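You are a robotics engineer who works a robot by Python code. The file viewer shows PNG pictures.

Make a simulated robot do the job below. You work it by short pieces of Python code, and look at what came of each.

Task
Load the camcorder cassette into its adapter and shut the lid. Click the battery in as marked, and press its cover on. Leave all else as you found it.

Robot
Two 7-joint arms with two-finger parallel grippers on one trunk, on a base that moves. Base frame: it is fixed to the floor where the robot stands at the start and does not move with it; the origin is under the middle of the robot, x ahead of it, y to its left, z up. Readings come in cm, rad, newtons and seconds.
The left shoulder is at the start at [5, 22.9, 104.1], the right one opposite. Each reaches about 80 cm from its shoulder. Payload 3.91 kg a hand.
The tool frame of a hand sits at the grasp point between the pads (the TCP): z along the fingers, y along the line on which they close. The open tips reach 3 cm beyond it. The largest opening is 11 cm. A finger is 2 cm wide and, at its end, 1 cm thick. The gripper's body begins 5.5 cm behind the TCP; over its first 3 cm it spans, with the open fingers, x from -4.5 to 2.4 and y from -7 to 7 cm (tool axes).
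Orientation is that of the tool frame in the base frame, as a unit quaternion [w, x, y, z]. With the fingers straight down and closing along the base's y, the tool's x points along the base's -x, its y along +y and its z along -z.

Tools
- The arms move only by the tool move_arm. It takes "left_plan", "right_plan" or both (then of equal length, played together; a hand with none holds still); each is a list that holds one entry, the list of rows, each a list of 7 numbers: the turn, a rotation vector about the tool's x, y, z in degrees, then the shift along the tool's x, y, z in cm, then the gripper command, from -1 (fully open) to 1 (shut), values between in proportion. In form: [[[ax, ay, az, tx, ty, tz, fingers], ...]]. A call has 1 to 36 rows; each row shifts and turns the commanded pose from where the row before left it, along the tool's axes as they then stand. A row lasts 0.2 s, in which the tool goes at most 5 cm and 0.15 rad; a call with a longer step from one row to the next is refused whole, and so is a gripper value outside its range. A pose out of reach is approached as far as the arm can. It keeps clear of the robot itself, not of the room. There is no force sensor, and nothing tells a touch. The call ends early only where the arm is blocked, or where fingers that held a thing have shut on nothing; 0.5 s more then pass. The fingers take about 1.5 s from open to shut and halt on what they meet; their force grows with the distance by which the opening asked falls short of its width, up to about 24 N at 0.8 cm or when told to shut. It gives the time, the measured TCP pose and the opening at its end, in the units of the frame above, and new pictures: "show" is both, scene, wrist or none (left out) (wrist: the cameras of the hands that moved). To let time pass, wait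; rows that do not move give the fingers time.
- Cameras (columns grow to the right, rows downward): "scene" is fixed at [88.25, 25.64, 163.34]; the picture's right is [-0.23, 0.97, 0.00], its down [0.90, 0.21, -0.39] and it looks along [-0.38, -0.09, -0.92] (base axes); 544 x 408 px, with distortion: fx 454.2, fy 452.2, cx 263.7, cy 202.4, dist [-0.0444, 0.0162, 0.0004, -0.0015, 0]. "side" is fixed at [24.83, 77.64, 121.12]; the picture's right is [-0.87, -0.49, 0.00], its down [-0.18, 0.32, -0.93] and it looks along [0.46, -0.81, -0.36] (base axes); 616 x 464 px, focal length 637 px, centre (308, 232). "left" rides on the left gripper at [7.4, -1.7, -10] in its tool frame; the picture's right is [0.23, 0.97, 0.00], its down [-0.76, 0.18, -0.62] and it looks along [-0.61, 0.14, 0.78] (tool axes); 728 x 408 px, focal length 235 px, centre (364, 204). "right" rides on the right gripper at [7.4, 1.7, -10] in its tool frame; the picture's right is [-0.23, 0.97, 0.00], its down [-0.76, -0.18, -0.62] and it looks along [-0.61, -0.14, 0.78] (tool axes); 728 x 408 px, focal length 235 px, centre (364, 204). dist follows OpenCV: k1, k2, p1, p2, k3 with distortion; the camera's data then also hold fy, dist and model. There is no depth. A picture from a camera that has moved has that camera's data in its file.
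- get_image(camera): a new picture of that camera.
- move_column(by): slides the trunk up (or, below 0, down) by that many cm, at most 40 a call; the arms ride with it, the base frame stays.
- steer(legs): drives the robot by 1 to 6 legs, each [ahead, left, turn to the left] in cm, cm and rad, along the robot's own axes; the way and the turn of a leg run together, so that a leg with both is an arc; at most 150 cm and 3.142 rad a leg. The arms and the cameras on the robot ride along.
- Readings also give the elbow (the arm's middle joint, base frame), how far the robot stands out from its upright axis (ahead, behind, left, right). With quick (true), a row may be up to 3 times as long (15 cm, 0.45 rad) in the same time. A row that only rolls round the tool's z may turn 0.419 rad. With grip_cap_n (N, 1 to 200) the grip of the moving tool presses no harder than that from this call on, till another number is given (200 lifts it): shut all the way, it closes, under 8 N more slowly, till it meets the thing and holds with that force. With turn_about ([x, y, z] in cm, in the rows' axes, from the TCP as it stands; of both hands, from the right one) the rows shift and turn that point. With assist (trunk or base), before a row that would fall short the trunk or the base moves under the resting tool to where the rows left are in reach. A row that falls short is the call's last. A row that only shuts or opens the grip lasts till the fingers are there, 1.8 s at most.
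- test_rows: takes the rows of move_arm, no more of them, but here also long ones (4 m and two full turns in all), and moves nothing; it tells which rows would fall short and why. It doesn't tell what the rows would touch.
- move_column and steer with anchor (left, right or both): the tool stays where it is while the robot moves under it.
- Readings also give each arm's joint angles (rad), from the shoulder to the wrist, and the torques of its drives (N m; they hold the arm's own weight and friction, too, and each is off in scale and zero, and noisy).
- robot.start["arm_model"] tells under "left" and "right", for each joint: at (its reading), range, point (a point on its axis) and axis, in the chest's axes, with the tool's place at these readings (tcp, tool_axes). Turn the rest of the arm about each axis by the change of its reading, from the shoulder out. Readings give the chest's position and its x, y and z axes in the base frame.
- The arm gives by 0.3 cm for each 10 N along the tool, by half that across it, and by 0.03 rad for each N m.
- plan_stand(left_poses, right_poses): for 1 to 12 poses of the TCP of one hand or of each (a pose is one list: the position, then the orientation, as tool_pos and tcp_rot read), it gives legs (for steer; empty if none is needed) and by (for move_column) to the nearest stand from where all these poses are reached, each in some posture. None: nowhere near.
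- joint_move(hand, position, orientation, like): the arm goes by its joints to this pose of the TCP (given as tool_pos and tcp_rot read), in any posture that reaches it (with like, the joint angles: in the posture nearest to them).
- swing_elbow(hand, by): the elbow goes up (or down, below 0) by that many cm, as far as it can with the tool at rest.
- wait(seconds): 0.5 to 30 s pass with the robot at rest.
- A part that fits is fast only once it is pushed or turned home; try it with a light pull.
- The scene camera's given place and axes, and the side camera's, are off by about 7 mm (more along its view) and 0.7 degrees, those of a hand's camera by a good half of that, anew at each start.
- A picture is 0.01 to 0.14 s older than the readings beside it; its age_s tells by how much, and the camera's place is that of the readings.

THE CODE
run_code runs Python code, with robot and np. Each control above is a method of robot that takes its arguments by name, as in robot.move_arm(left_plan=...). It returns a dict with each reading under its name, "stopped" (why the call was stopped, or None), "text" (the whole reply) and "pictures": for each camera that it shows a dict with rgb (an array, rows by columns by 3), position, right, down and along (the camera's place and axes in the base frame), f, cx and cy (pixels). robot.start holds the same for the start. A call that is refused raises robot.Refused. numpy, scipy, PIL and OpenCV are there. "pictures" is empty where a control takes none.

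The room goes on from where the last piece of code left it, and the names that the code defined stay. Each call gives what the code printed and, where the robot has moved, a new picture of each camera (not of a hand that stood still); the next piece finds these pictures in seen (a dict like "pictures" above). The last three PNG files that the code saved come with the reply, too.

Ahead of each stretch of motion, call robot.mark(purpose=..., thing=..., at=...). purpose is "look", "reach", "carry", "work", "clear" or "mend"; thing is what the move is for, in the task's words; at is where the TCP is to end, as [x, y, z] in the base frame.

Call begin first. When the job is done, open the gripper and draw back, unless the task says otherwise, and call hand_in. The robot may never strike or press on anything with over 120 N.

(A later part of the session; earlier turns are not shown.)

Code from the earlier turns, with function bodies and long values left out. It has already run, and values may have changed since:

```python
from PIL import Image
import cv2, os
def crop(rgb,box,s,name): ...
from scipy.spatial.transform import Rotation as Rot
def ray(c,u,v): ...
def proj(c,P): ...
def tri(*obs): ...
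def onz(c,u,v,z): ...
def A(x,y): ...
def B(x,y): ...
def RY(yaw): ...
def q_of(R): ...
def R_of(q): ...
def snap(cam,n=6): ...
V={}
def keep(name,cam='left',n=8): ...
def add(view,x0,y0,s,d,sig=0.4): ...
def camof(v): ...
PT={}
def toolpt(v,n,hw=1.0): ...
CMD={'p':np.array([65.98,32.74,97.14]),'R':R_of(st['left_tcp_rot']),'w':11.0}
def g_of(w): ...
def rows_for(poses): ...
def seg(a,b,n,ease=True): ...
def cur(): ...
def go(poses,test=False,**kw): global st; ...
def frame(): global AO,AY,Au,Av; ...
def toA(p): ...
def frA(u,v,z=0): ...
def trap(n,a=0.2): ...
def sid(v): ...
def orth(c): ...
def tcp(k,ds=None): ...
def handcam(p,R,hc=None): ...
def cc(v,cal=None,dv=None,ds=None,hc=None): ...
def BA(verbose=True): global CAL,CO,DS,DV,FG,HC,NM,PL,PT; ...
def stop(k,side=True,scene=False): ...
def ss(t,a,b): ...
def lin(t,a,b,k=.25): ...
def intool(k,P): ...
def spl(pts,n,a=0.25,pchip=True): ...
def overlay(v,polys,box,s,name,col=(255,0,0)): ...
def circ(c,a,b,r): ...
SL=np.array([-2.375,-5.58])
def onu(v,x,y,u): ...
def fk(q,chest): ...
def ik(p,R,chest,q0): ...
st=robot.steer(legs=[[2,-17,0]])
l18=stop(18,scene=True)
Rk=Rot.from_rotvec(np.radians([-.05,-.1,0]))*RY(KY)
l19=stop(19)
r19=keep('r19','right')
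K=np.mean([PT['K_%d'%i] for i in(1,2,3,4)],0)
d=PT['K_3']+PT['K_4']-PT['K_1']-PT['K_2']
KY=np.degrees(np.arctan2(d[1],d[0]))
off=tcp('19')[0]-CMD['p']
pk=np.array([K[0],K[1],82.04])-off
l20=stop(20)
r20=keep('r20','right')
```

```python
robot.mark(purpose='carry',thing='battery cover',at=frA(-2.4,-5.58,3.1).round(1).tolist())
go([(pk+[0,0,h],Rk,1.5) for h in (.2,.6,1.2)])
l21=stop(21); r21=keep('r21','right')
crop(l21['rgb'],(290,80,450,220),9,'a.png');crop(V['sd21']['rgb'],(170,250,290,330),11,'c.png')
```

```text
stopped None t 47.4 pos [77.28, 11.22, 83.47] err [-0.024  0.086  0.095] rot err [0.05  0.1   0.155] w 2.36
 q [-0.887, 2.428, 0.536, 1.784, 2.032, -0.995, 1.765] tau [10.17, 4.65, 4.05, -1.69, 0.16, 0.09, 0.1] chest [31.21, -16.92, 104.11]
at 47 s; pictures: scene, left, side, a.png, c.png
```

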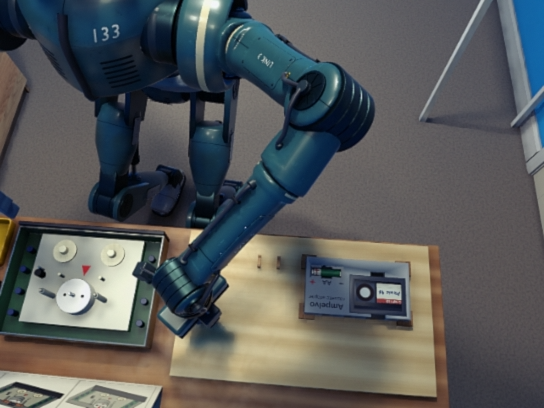

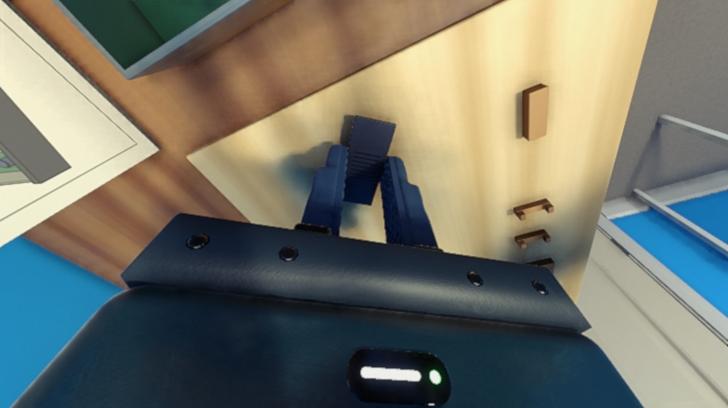

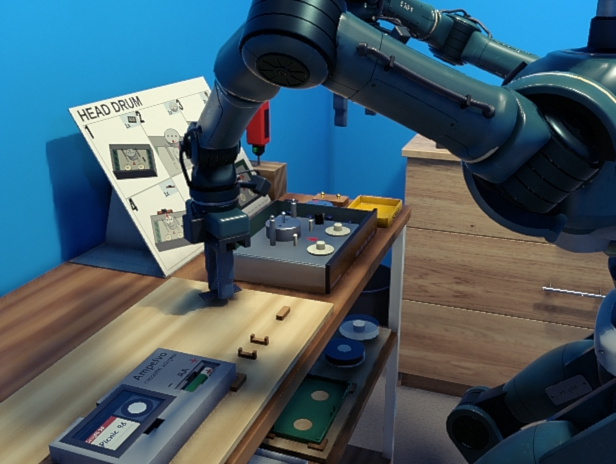

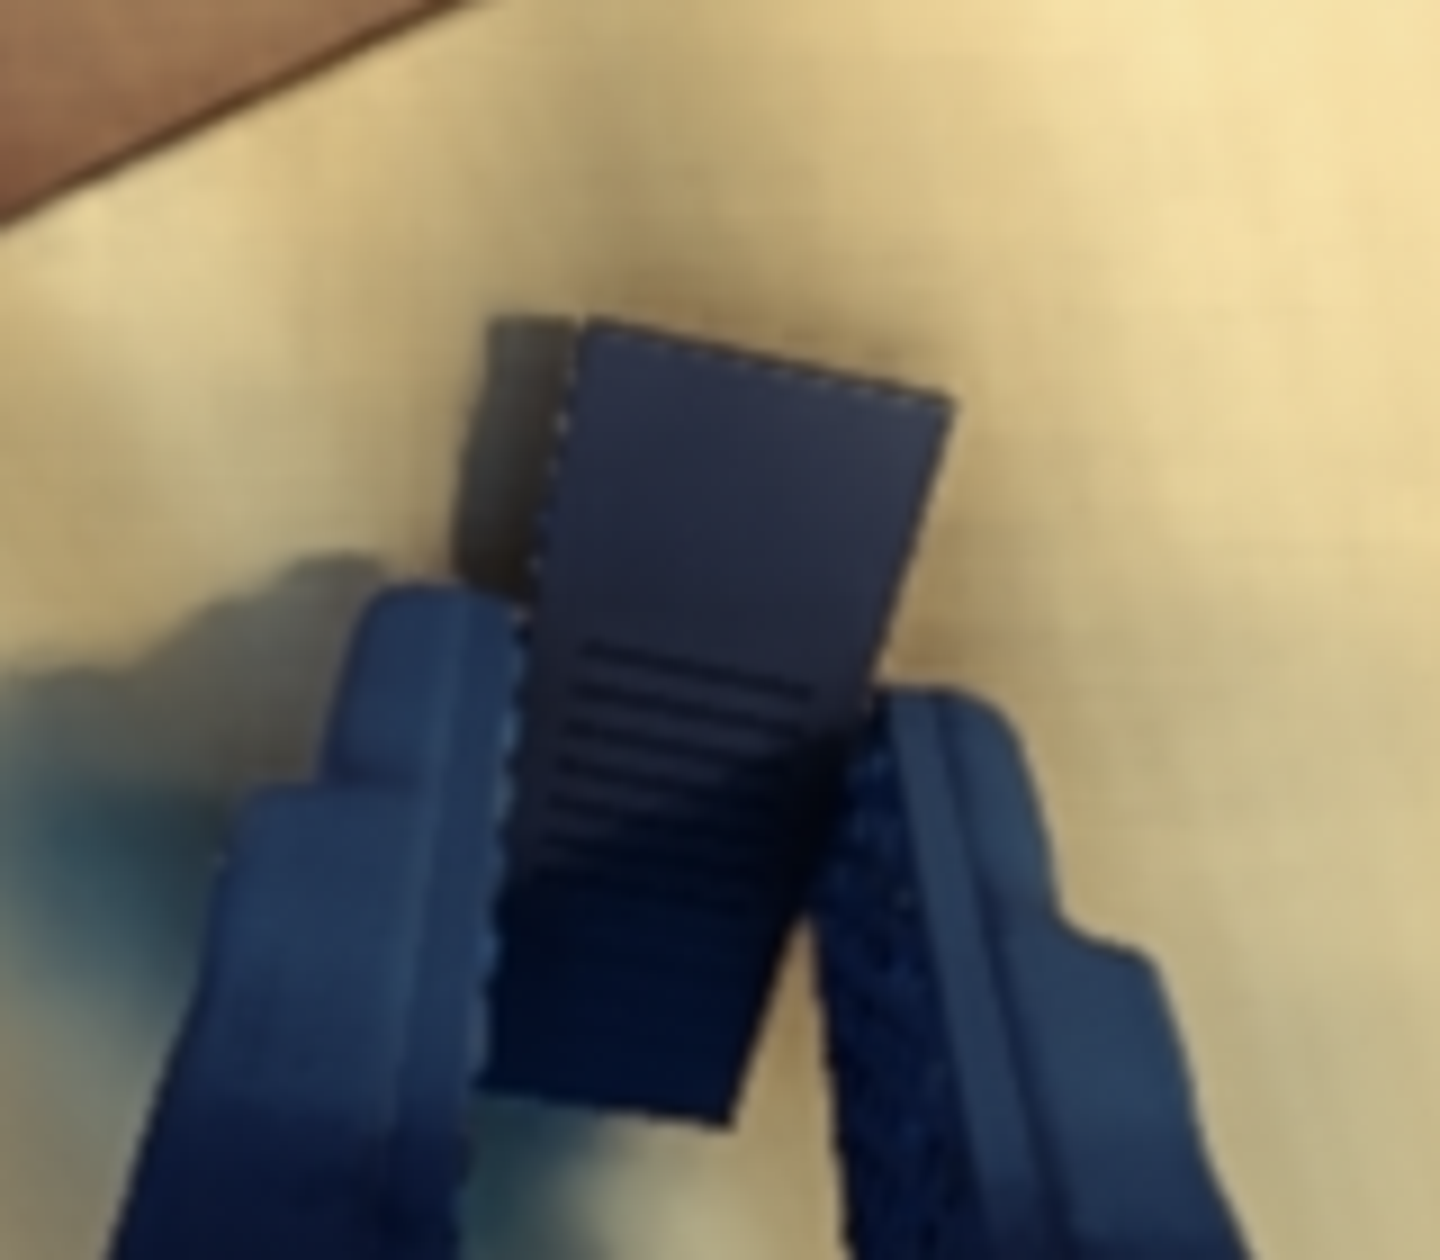

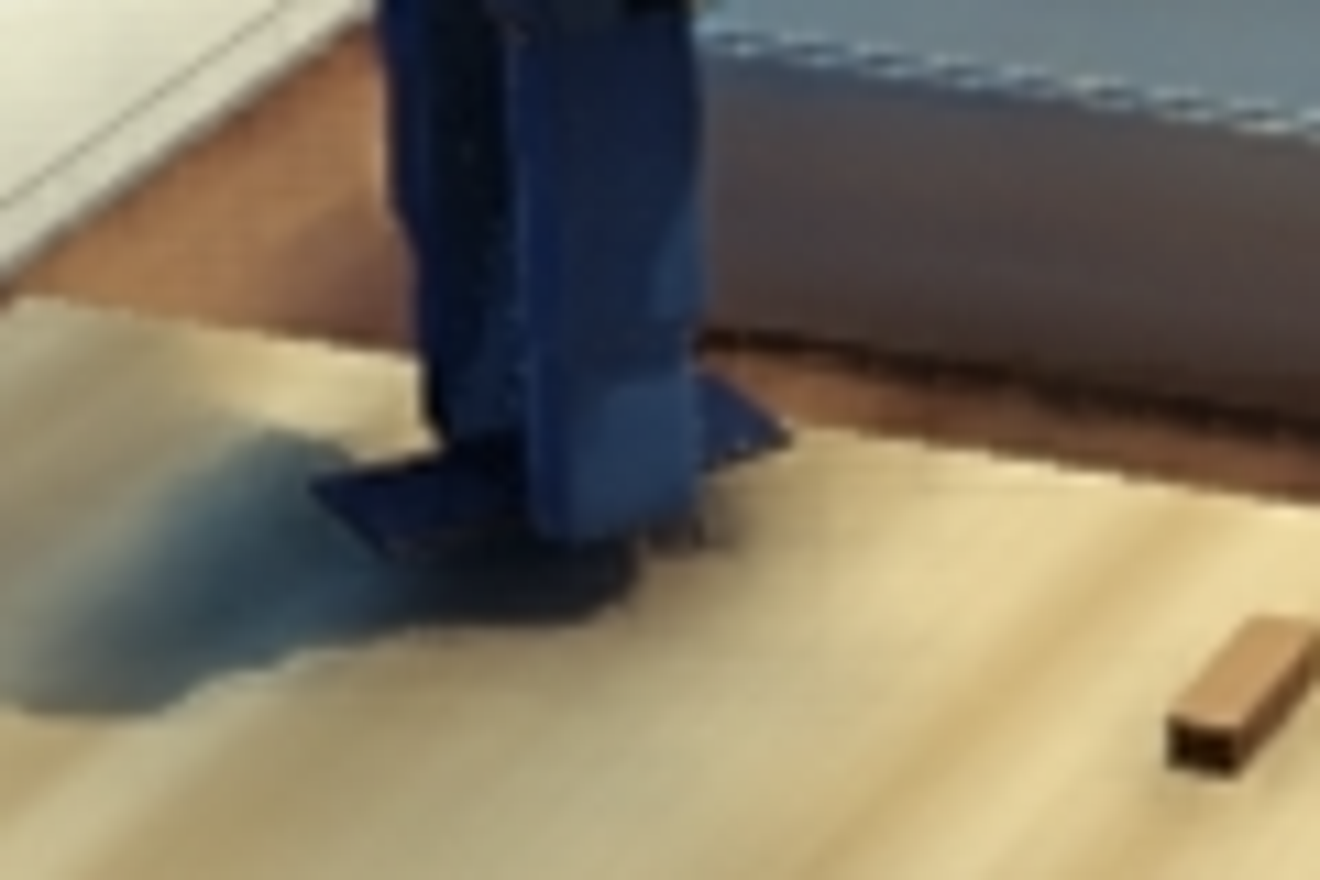

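```python
hc0=handcam(np.zeros(3),Rot.identity())
KT={n:onz(hc0,290+x/9,80+y/9,2.93) for n,(x,y) in dict(k2=(582,320),k1=(961,406),k4=(731,1135)).items()}
print(KT,(KT['k2']+KT['k4'])/2)
RC=np.mean([toA(PT['A_b_'+k]) for k in('nr','nl','fr','fl')],0);print(RC,[toA(PT['A_b_'+k]) for k in('nr','nl','fr','fl')])
a0=toA(CMD['p']);n=13;path=[]
for i in range(1,n+1):
    t=i/n;s=ss(t,0,.97);h=a0[2]+(4.9-a0[2])*ss(t,-.05,.45)+(3.7-4.9)*ss(t,.68,1)
    path.append((frA(a0[0]+(RC[0]+.04-a0[0])*s,a0[1]+(RC[1]-a0[1])*s,h),Rot.from_rotvec(np.radians([0,-.1,0]))*RY(KY+(AY-KY)*s),1.5))
robot.mark(purpose='carry',thing='battery cover',at=frA(RC[0],RC[1],3.1).round(1).tolist())
go(path)
l22=stop(22,scene=True)
crop(l22['rgb'],(290,80,450,220),9,'a.png');crop(l22['rgb'],(150,30,480,260),4.5,'b.png'); crop(V['sd22']['rgb'],(150,325,250,405),12,'c.png')
```

```text
{'k2': array([ 2.918, -1.215,  2.93 ]), 'k1': array([2.918, 1.192, 2.93 ]), 'k4': array([-3.085,  1.197,  2.93 ])} [-0.083 -0.009  2.93 ]
[-2.399 -5.592  0.006] [array([-3.634, -8.629,  0.023]), array([-3.639, -2.538, -0.015]), array([-1.172, -8.638,  0.015]), array([-1.151, -2.562,  0.001])]
stopped None t 51.0 pos [65.32, 31.32, 85.31] err [-0.005  0.089  0.033] rot err [0.236 0.2   0.126] w 2.36
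 q [0.082, 1.925, -0.356, 1.915, 1.827, -1.215, 1.951] tau [5.6, 14.91, 4.53, -1.11, 0.08, -0.01, 0.08] chest [31.21, -16.92, 104.11]
at 51 s; pictures: scene, left, side, a.png, b.png, c.png
```

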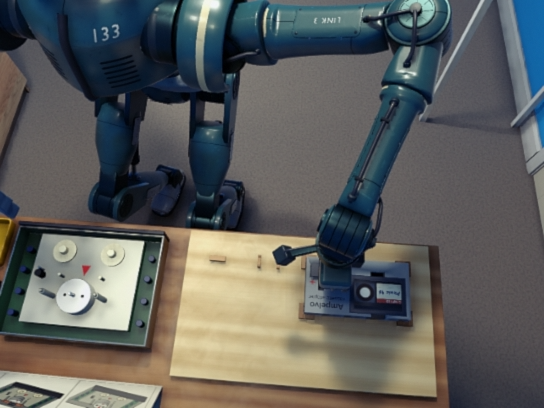

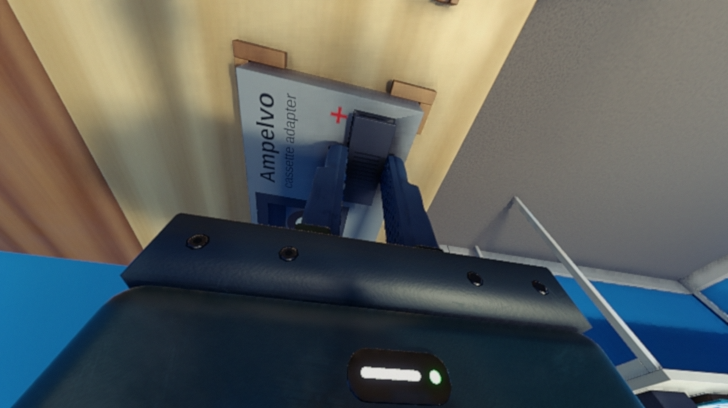

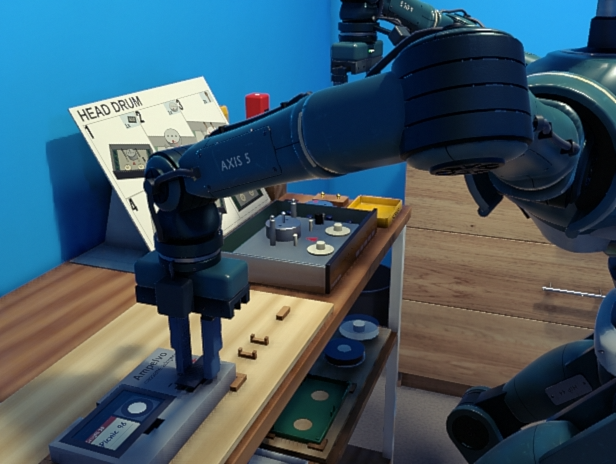

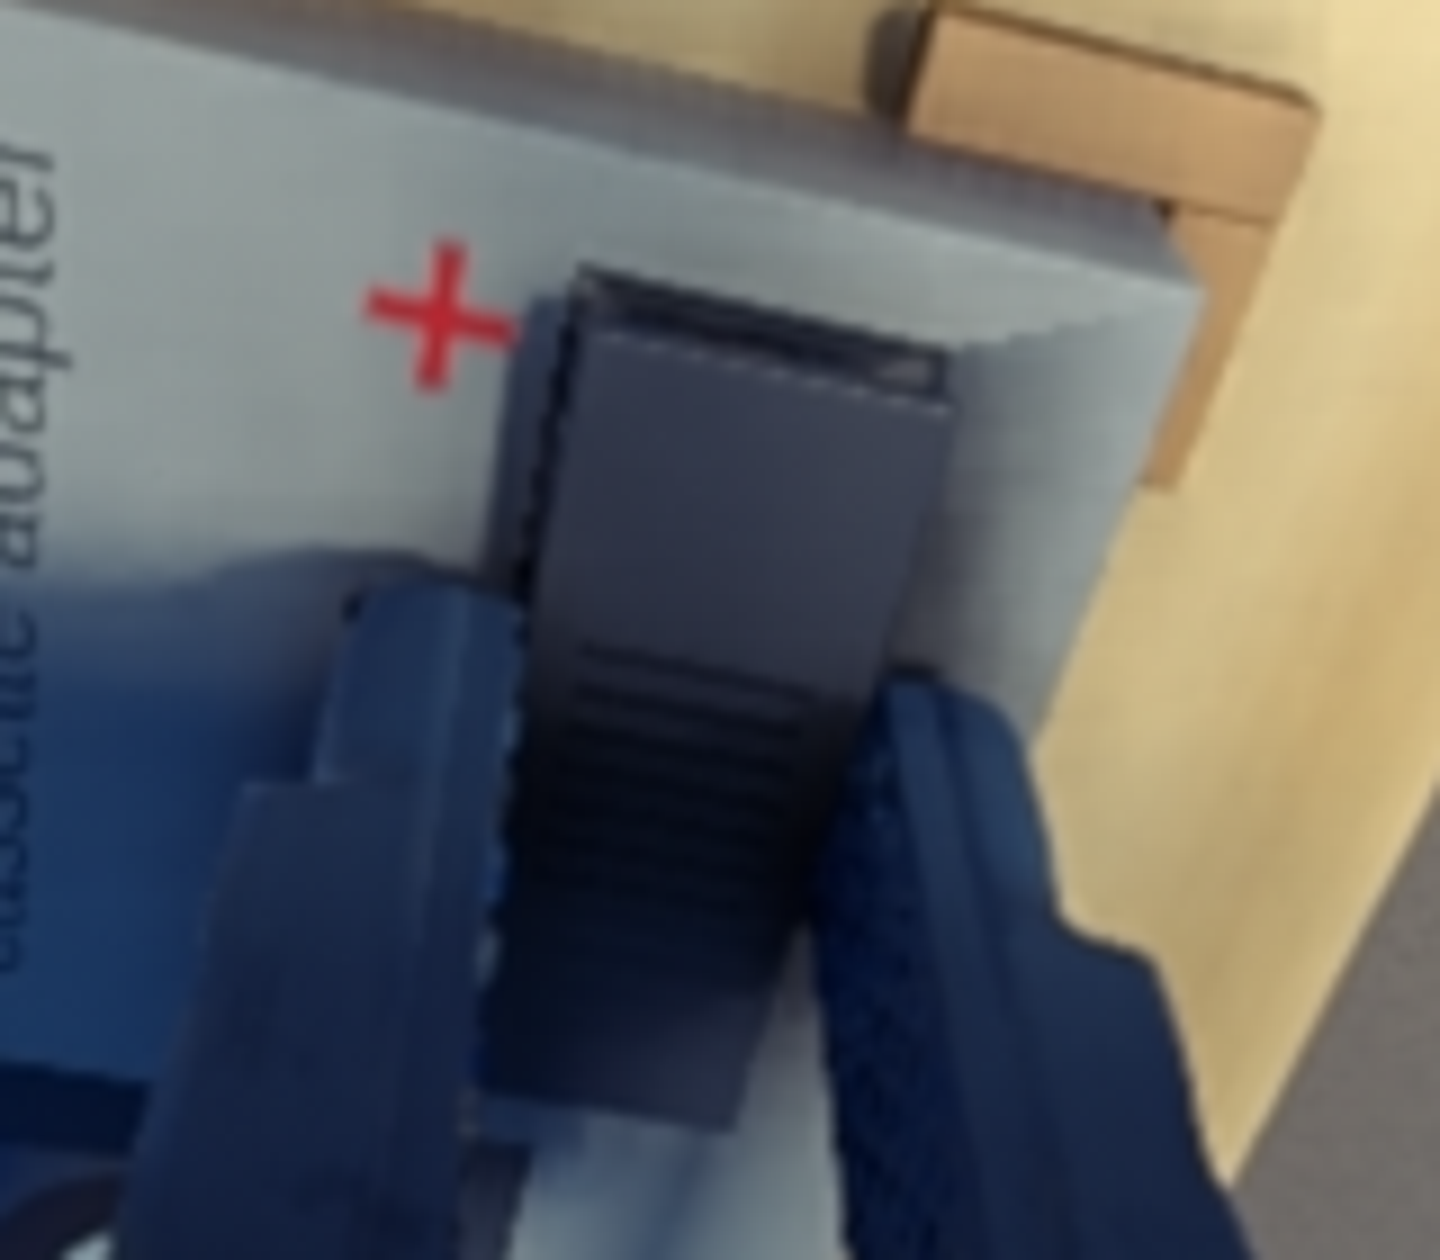

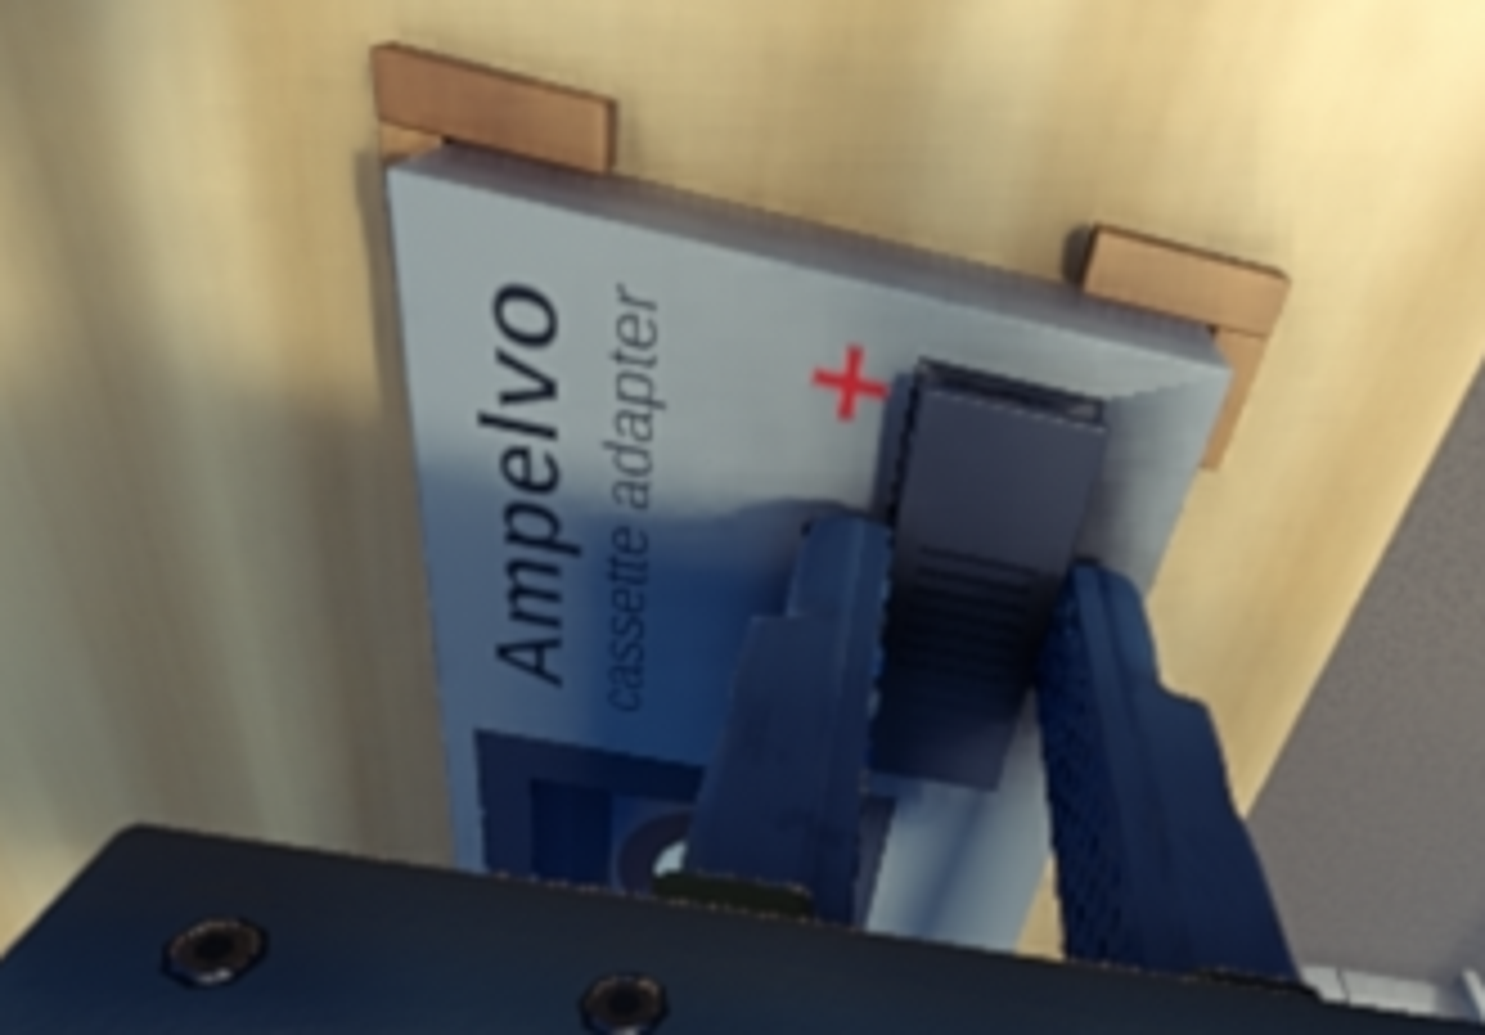

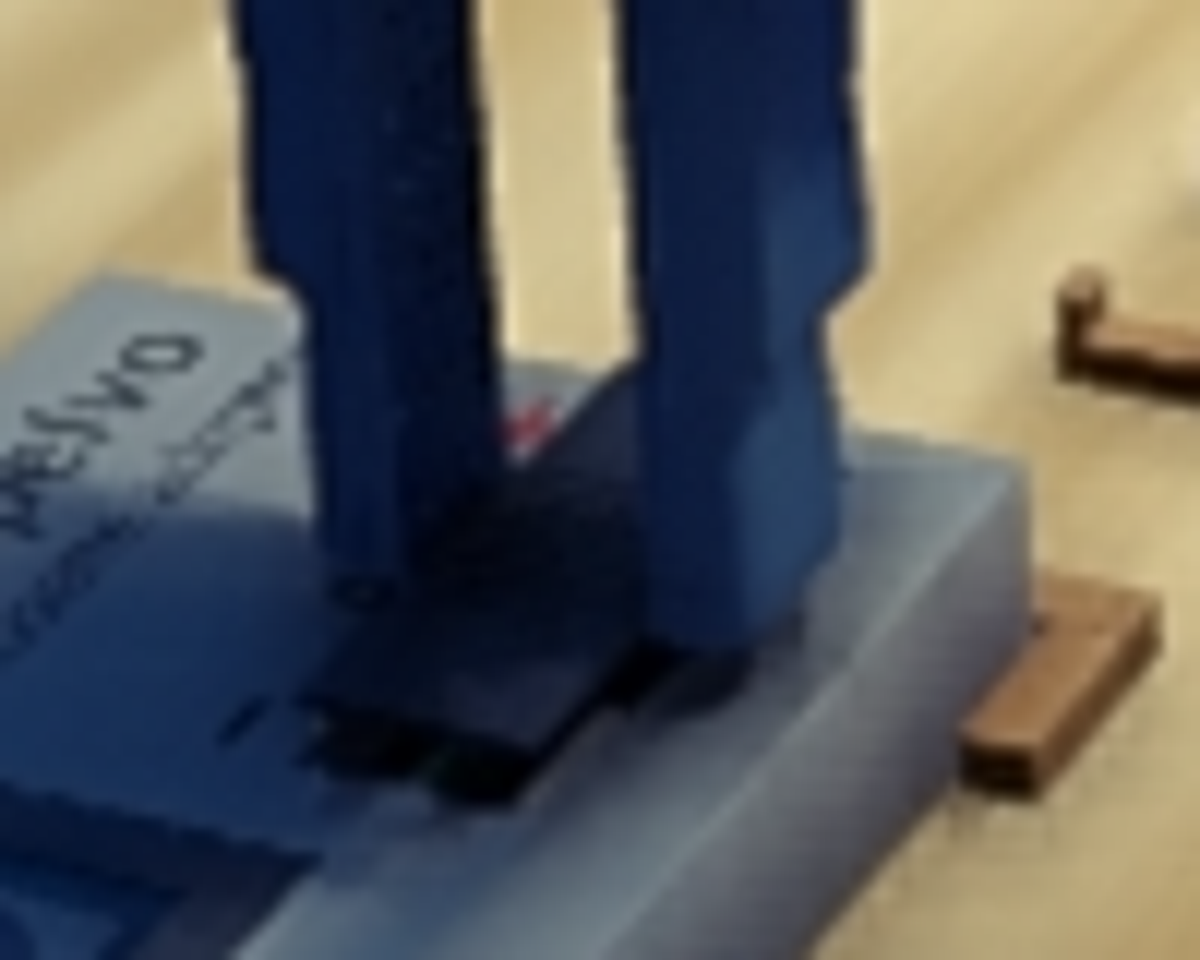

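```python
add('l22',290,80,9,dict(A_plus=(442,316),A_b_fr=(578,260),A_b_nr=(952,352),A_nr=(1209,290)))
add('l22',150,30,4.5,dict(A_fr=(387,167),A_bay_nr=(898,799),A_L=(474,728)))
add('l13',150,30,4.5,dict(A_L=(480,717)));add('l14',150,30,4.5,dict(A_L=(463,757)));add('l15',150,30,4.5,dict(A_L=(480,716)));add('l16',150,30,4.5,dict(A_L=(335,747)))
add('sd11',20,280,5,dict(A_L=(510,519),A_bay_nr=(786,583)))
BA(False)
def covpose(k):
    p,R=tcp(k);c=toA(p+R.apply((KT['k2']+KT['k4'])/2));d=R.apply(KT['k4']-KT['k1']);return c,np.degrees(np.arctan2(d[1],d[0]))-AY
RC=np.mean([toA(PT['A_b_'+k]) for k in('nr','nl','fr','fl')],0);print(RC,[toA(PT['A_b_'+k]) for k in('nr','nl','fr','fl')])
print(covpose('22'))
def rect(v,h,ur=(-4.6,0.4),vr=(-9.6,-1.6),s=100):
    uu,vv=np.meshgrid(ur[1]-(np.arange(int((ur[1]-ur[0])*s))+.5)/s,vr[0]+(np.arange(int((vr[1]-vr[0])*s))+.5)/s)
    P=AO+uu.reshape(-1,1)*Au+vv.reshape(-1,1)*Av+[0,0,h];q=(proj(cc(v),P)-.5).astype(np.float32).reshape(*uu.shape,2)
    return cv2.remap(V[v]['rgb'],q[...,0],q[...,1],cv2.INTER_CUBIC)
def rectshow(lst,name,gam=.7):
    out=[]
    for v,h in lst:
        im=(255*(rect(v,h)/255.)**gam).astype(np.uint8)
        for du in(-1.24,1.24):
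            for dv in(-3.04,3.04):
                x,y=int((0.4-RC[0]-du)*100),int((RC[1]+dv+9.6)*100);cv2.line(im,(x+int(np.sign(du))*8,y),(x+int(np.sign(du))*-30,y),(255,0,0),1);cv2.line(im,(x,y-int(np.sign(dv))*8),(x,y+int(np.sign(dv))*30),(255,0,0),1)
        out.append(im)
    Image.fromarray(np.hstack(out)).save(name)
rectshow([('l15',.01),('l22',.01),('l22',covpose('22')[0][2])],'a.png');rectshow([('l6',.01),('l10',.01),('l17',.01)],'b.png');rectshow([('sd17',.01),('sd22',.01),('sd22',covpose('22')[0][2])],'c.png')
```

```text
l1 rms 0.28 [('w1', [0.3, -0.9])]
l10 rms 0.31 [('J_nr', [0.0, -0.9])]
l11 rms 0.26 []
l12 rms 0.44 [('A_nr', [1.1, 0.1])]
l13 rms 0.30 []
l14 rms 0.36 [('A_b_nr', [1.1, -0.4])]
l15 rms 0.28 []
l16 rms 0.28 []
l17 rms 0.41 [('A_b_nr', [0.2, 1.0]), ('J_f1', [0.1, -1.0])]
l18 rms 0.34 [('B_fr', [-0.7, 0.9])]
l19 rms 0.18 []
l2 rms 0.34 [('C_nr', [0.6, -1.0])]
l22 rms 0.14 []
l3 rms 0.26 []
l4 rms 0.21 []
l5 rms 0.27 []
l6 rms 0.25 []
l7 rms 0.24 [('T_pm', [-0.9, -0.5])]
l8 rms 0.20 []
r0 rms 0.29 []
r1 rms 0.24 []
sc0 rms 0.23 []
sd0 rms 0.24 []
sd1 rms 0.35 []
sd11 rms 0.20 []
sd2 rms 0.27 []
sd3 rms 0.24 []
sd7 rms 0.32 []
HC [-0.203 -0.048 -0.067 -0.157  0.012  0.487] [0.023 0.018 0.023 0.086 0.063 0.049] CO [-0.048  0.014 -0.031] FG [0.951 0.088]
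{'A': (81.6, 0.026), 'B': (79.013, 0.059), 'C': (81.102, 0.031), 'J': (81.304, 0.029), 'K': (79.237, 0.039), 's': (81.399, 0.043)}
19 [77.299 11.178 82.572] [ 0.136  0.207 63.174] (array([-0.006, -0.008, -0.128]), array([0.057, 0.336, 0.144]))
20 [77.231 11.06  82.228] [-0.012  0.005 63.132] None
21 [77.291 11.182 83.386] [ 0.015  0.049 63.152] (array([-0.012,  0.048,  0.012]), array([0.038, 0.147, 0.122]))
22 [65.25  31.201 85.274] [ 0.305 -0.123 99.234] (array([-0.075, -0.03 , -0.004]), array([0.256, 0.234, 0.029]))
AO [66.761 37.13  81.588] 99.21571253697857
[-2.399 -5.589  0.007] [array([-3.634, -8.625,  0.025]), array([-3.639, -2.536, -0.015]), array([-1.171, -8.637,  0.015]), array([-1.151, -2.56 ,  0.002])]
(array([-2.436, -5.513,  0.756]), np.float64(0.0655801888849794))
at 51 s; pictures: a.png, b.png, c.png
```

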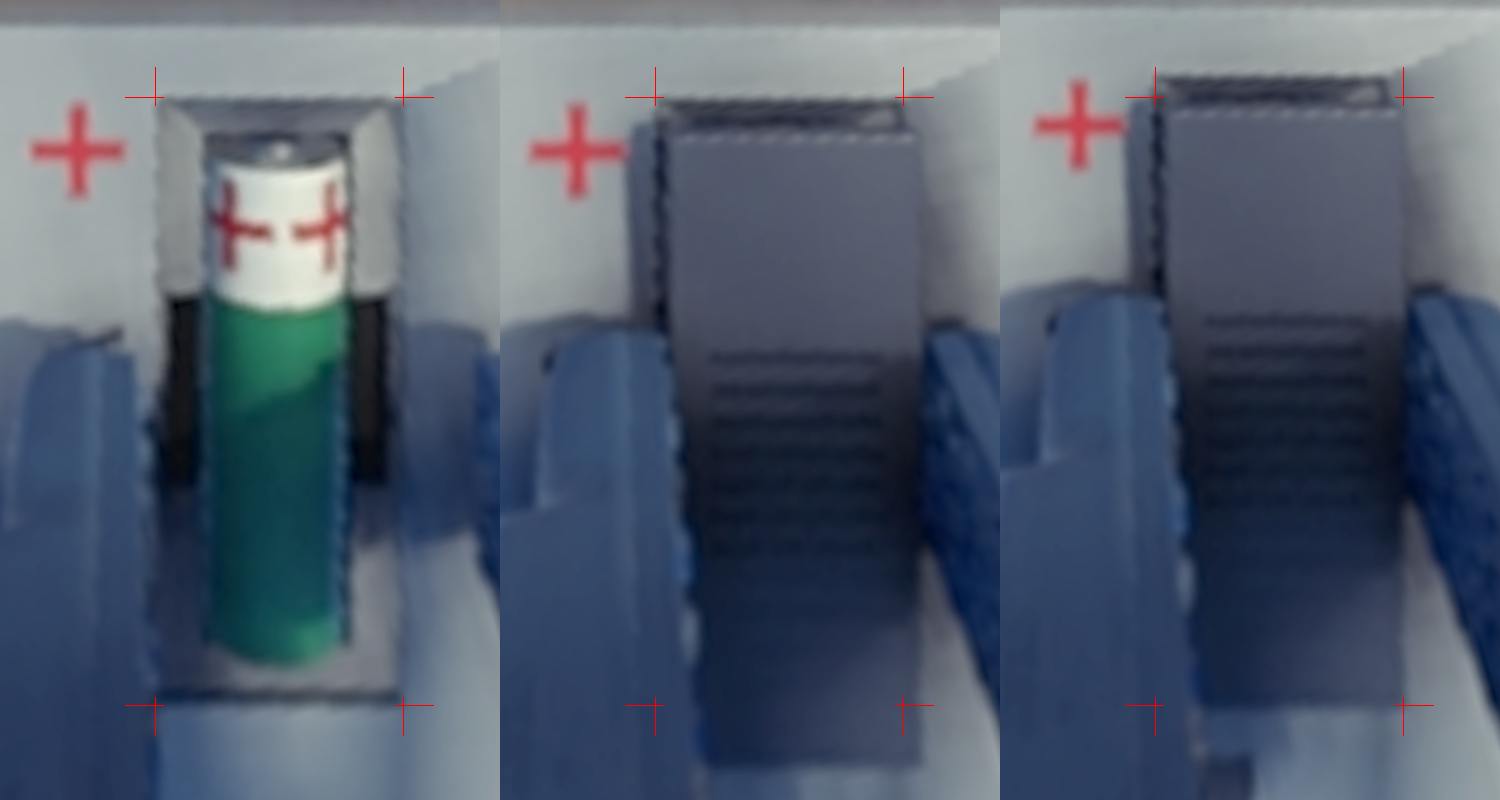

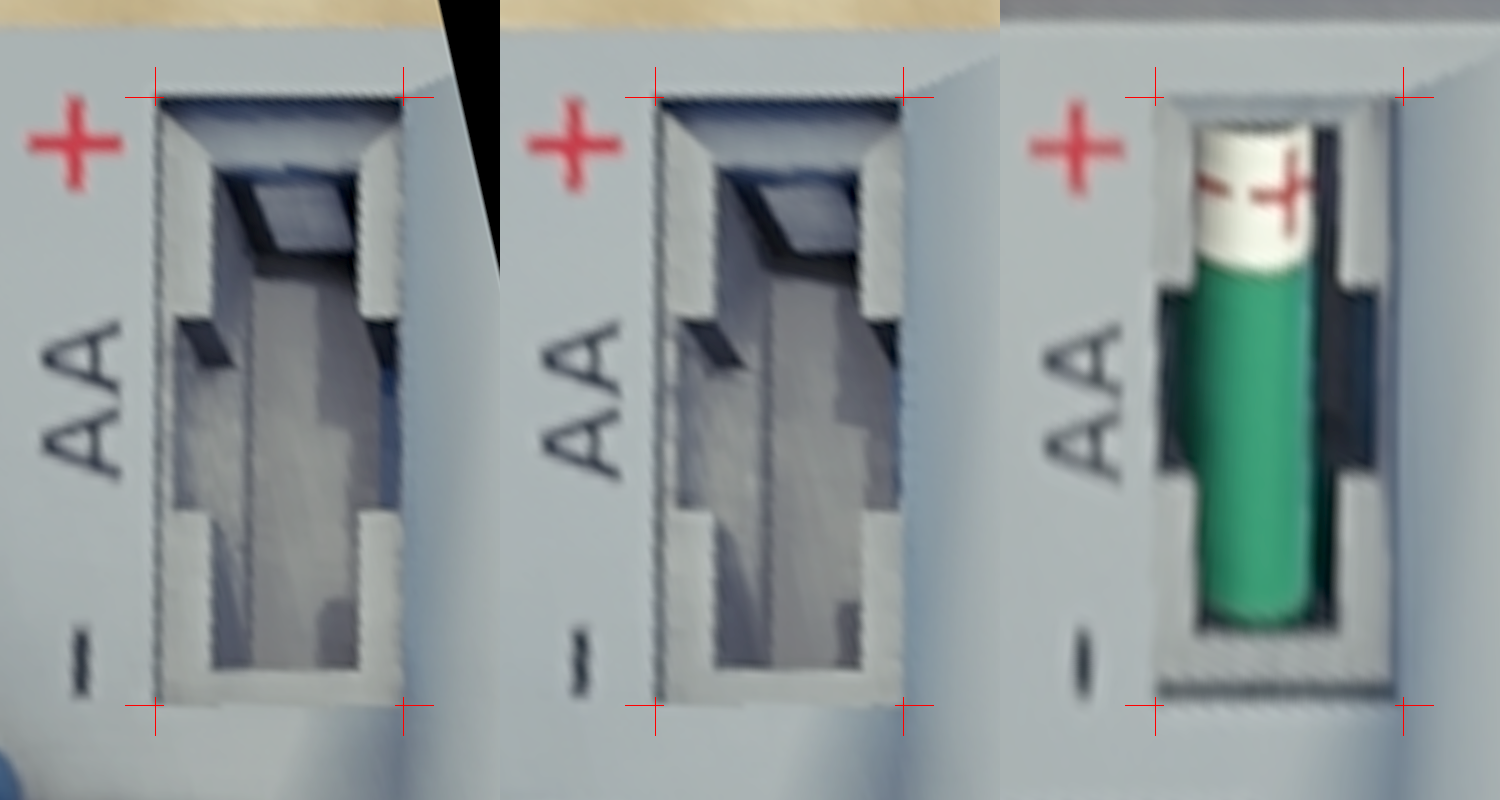

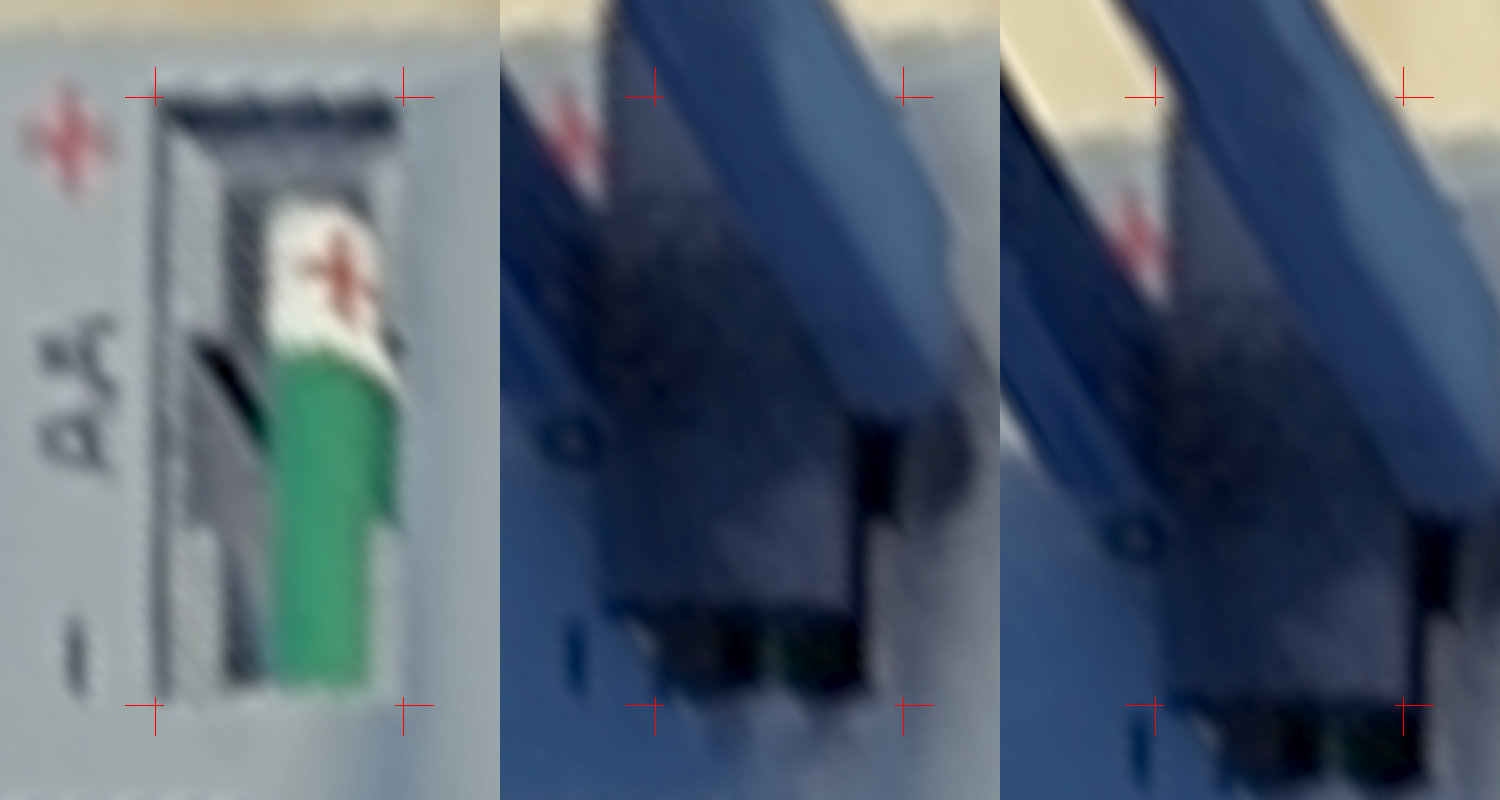

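```python
a=toA(CMD['p']);Rc=CMD['R']
go([(frA(a[0]+.035,a[1]-.06,h),Rc,1.5) for h in (3.4,3.15)])
l23=stop(23)
crop(l23['rgb'],(290,80,450,220),9,'a.png');crop(l23['rgb'],(150,30,480,260),4.5,'b.png'); crop(V['sd23']['rgb'],(150,325,250,405),12,'c.png')
```

```text
stopped None t 51.9 pos [65.32, 30.99, 84.82] err [-0.049 -0.187  0.082] rot err [0.074 0.187 0.039] w 2.36
 q [0.073, 1.915, -0.356, 1.916, 1.817, -1.206, 1.957] tau [5.63, 13.94, 4.38, -1.1, 0.28, 0.04, 0.07] chest [31.21, -16.92, 104.11]
at 52 s; pictures: scene, left, side, a.png, b.png, c.png
```

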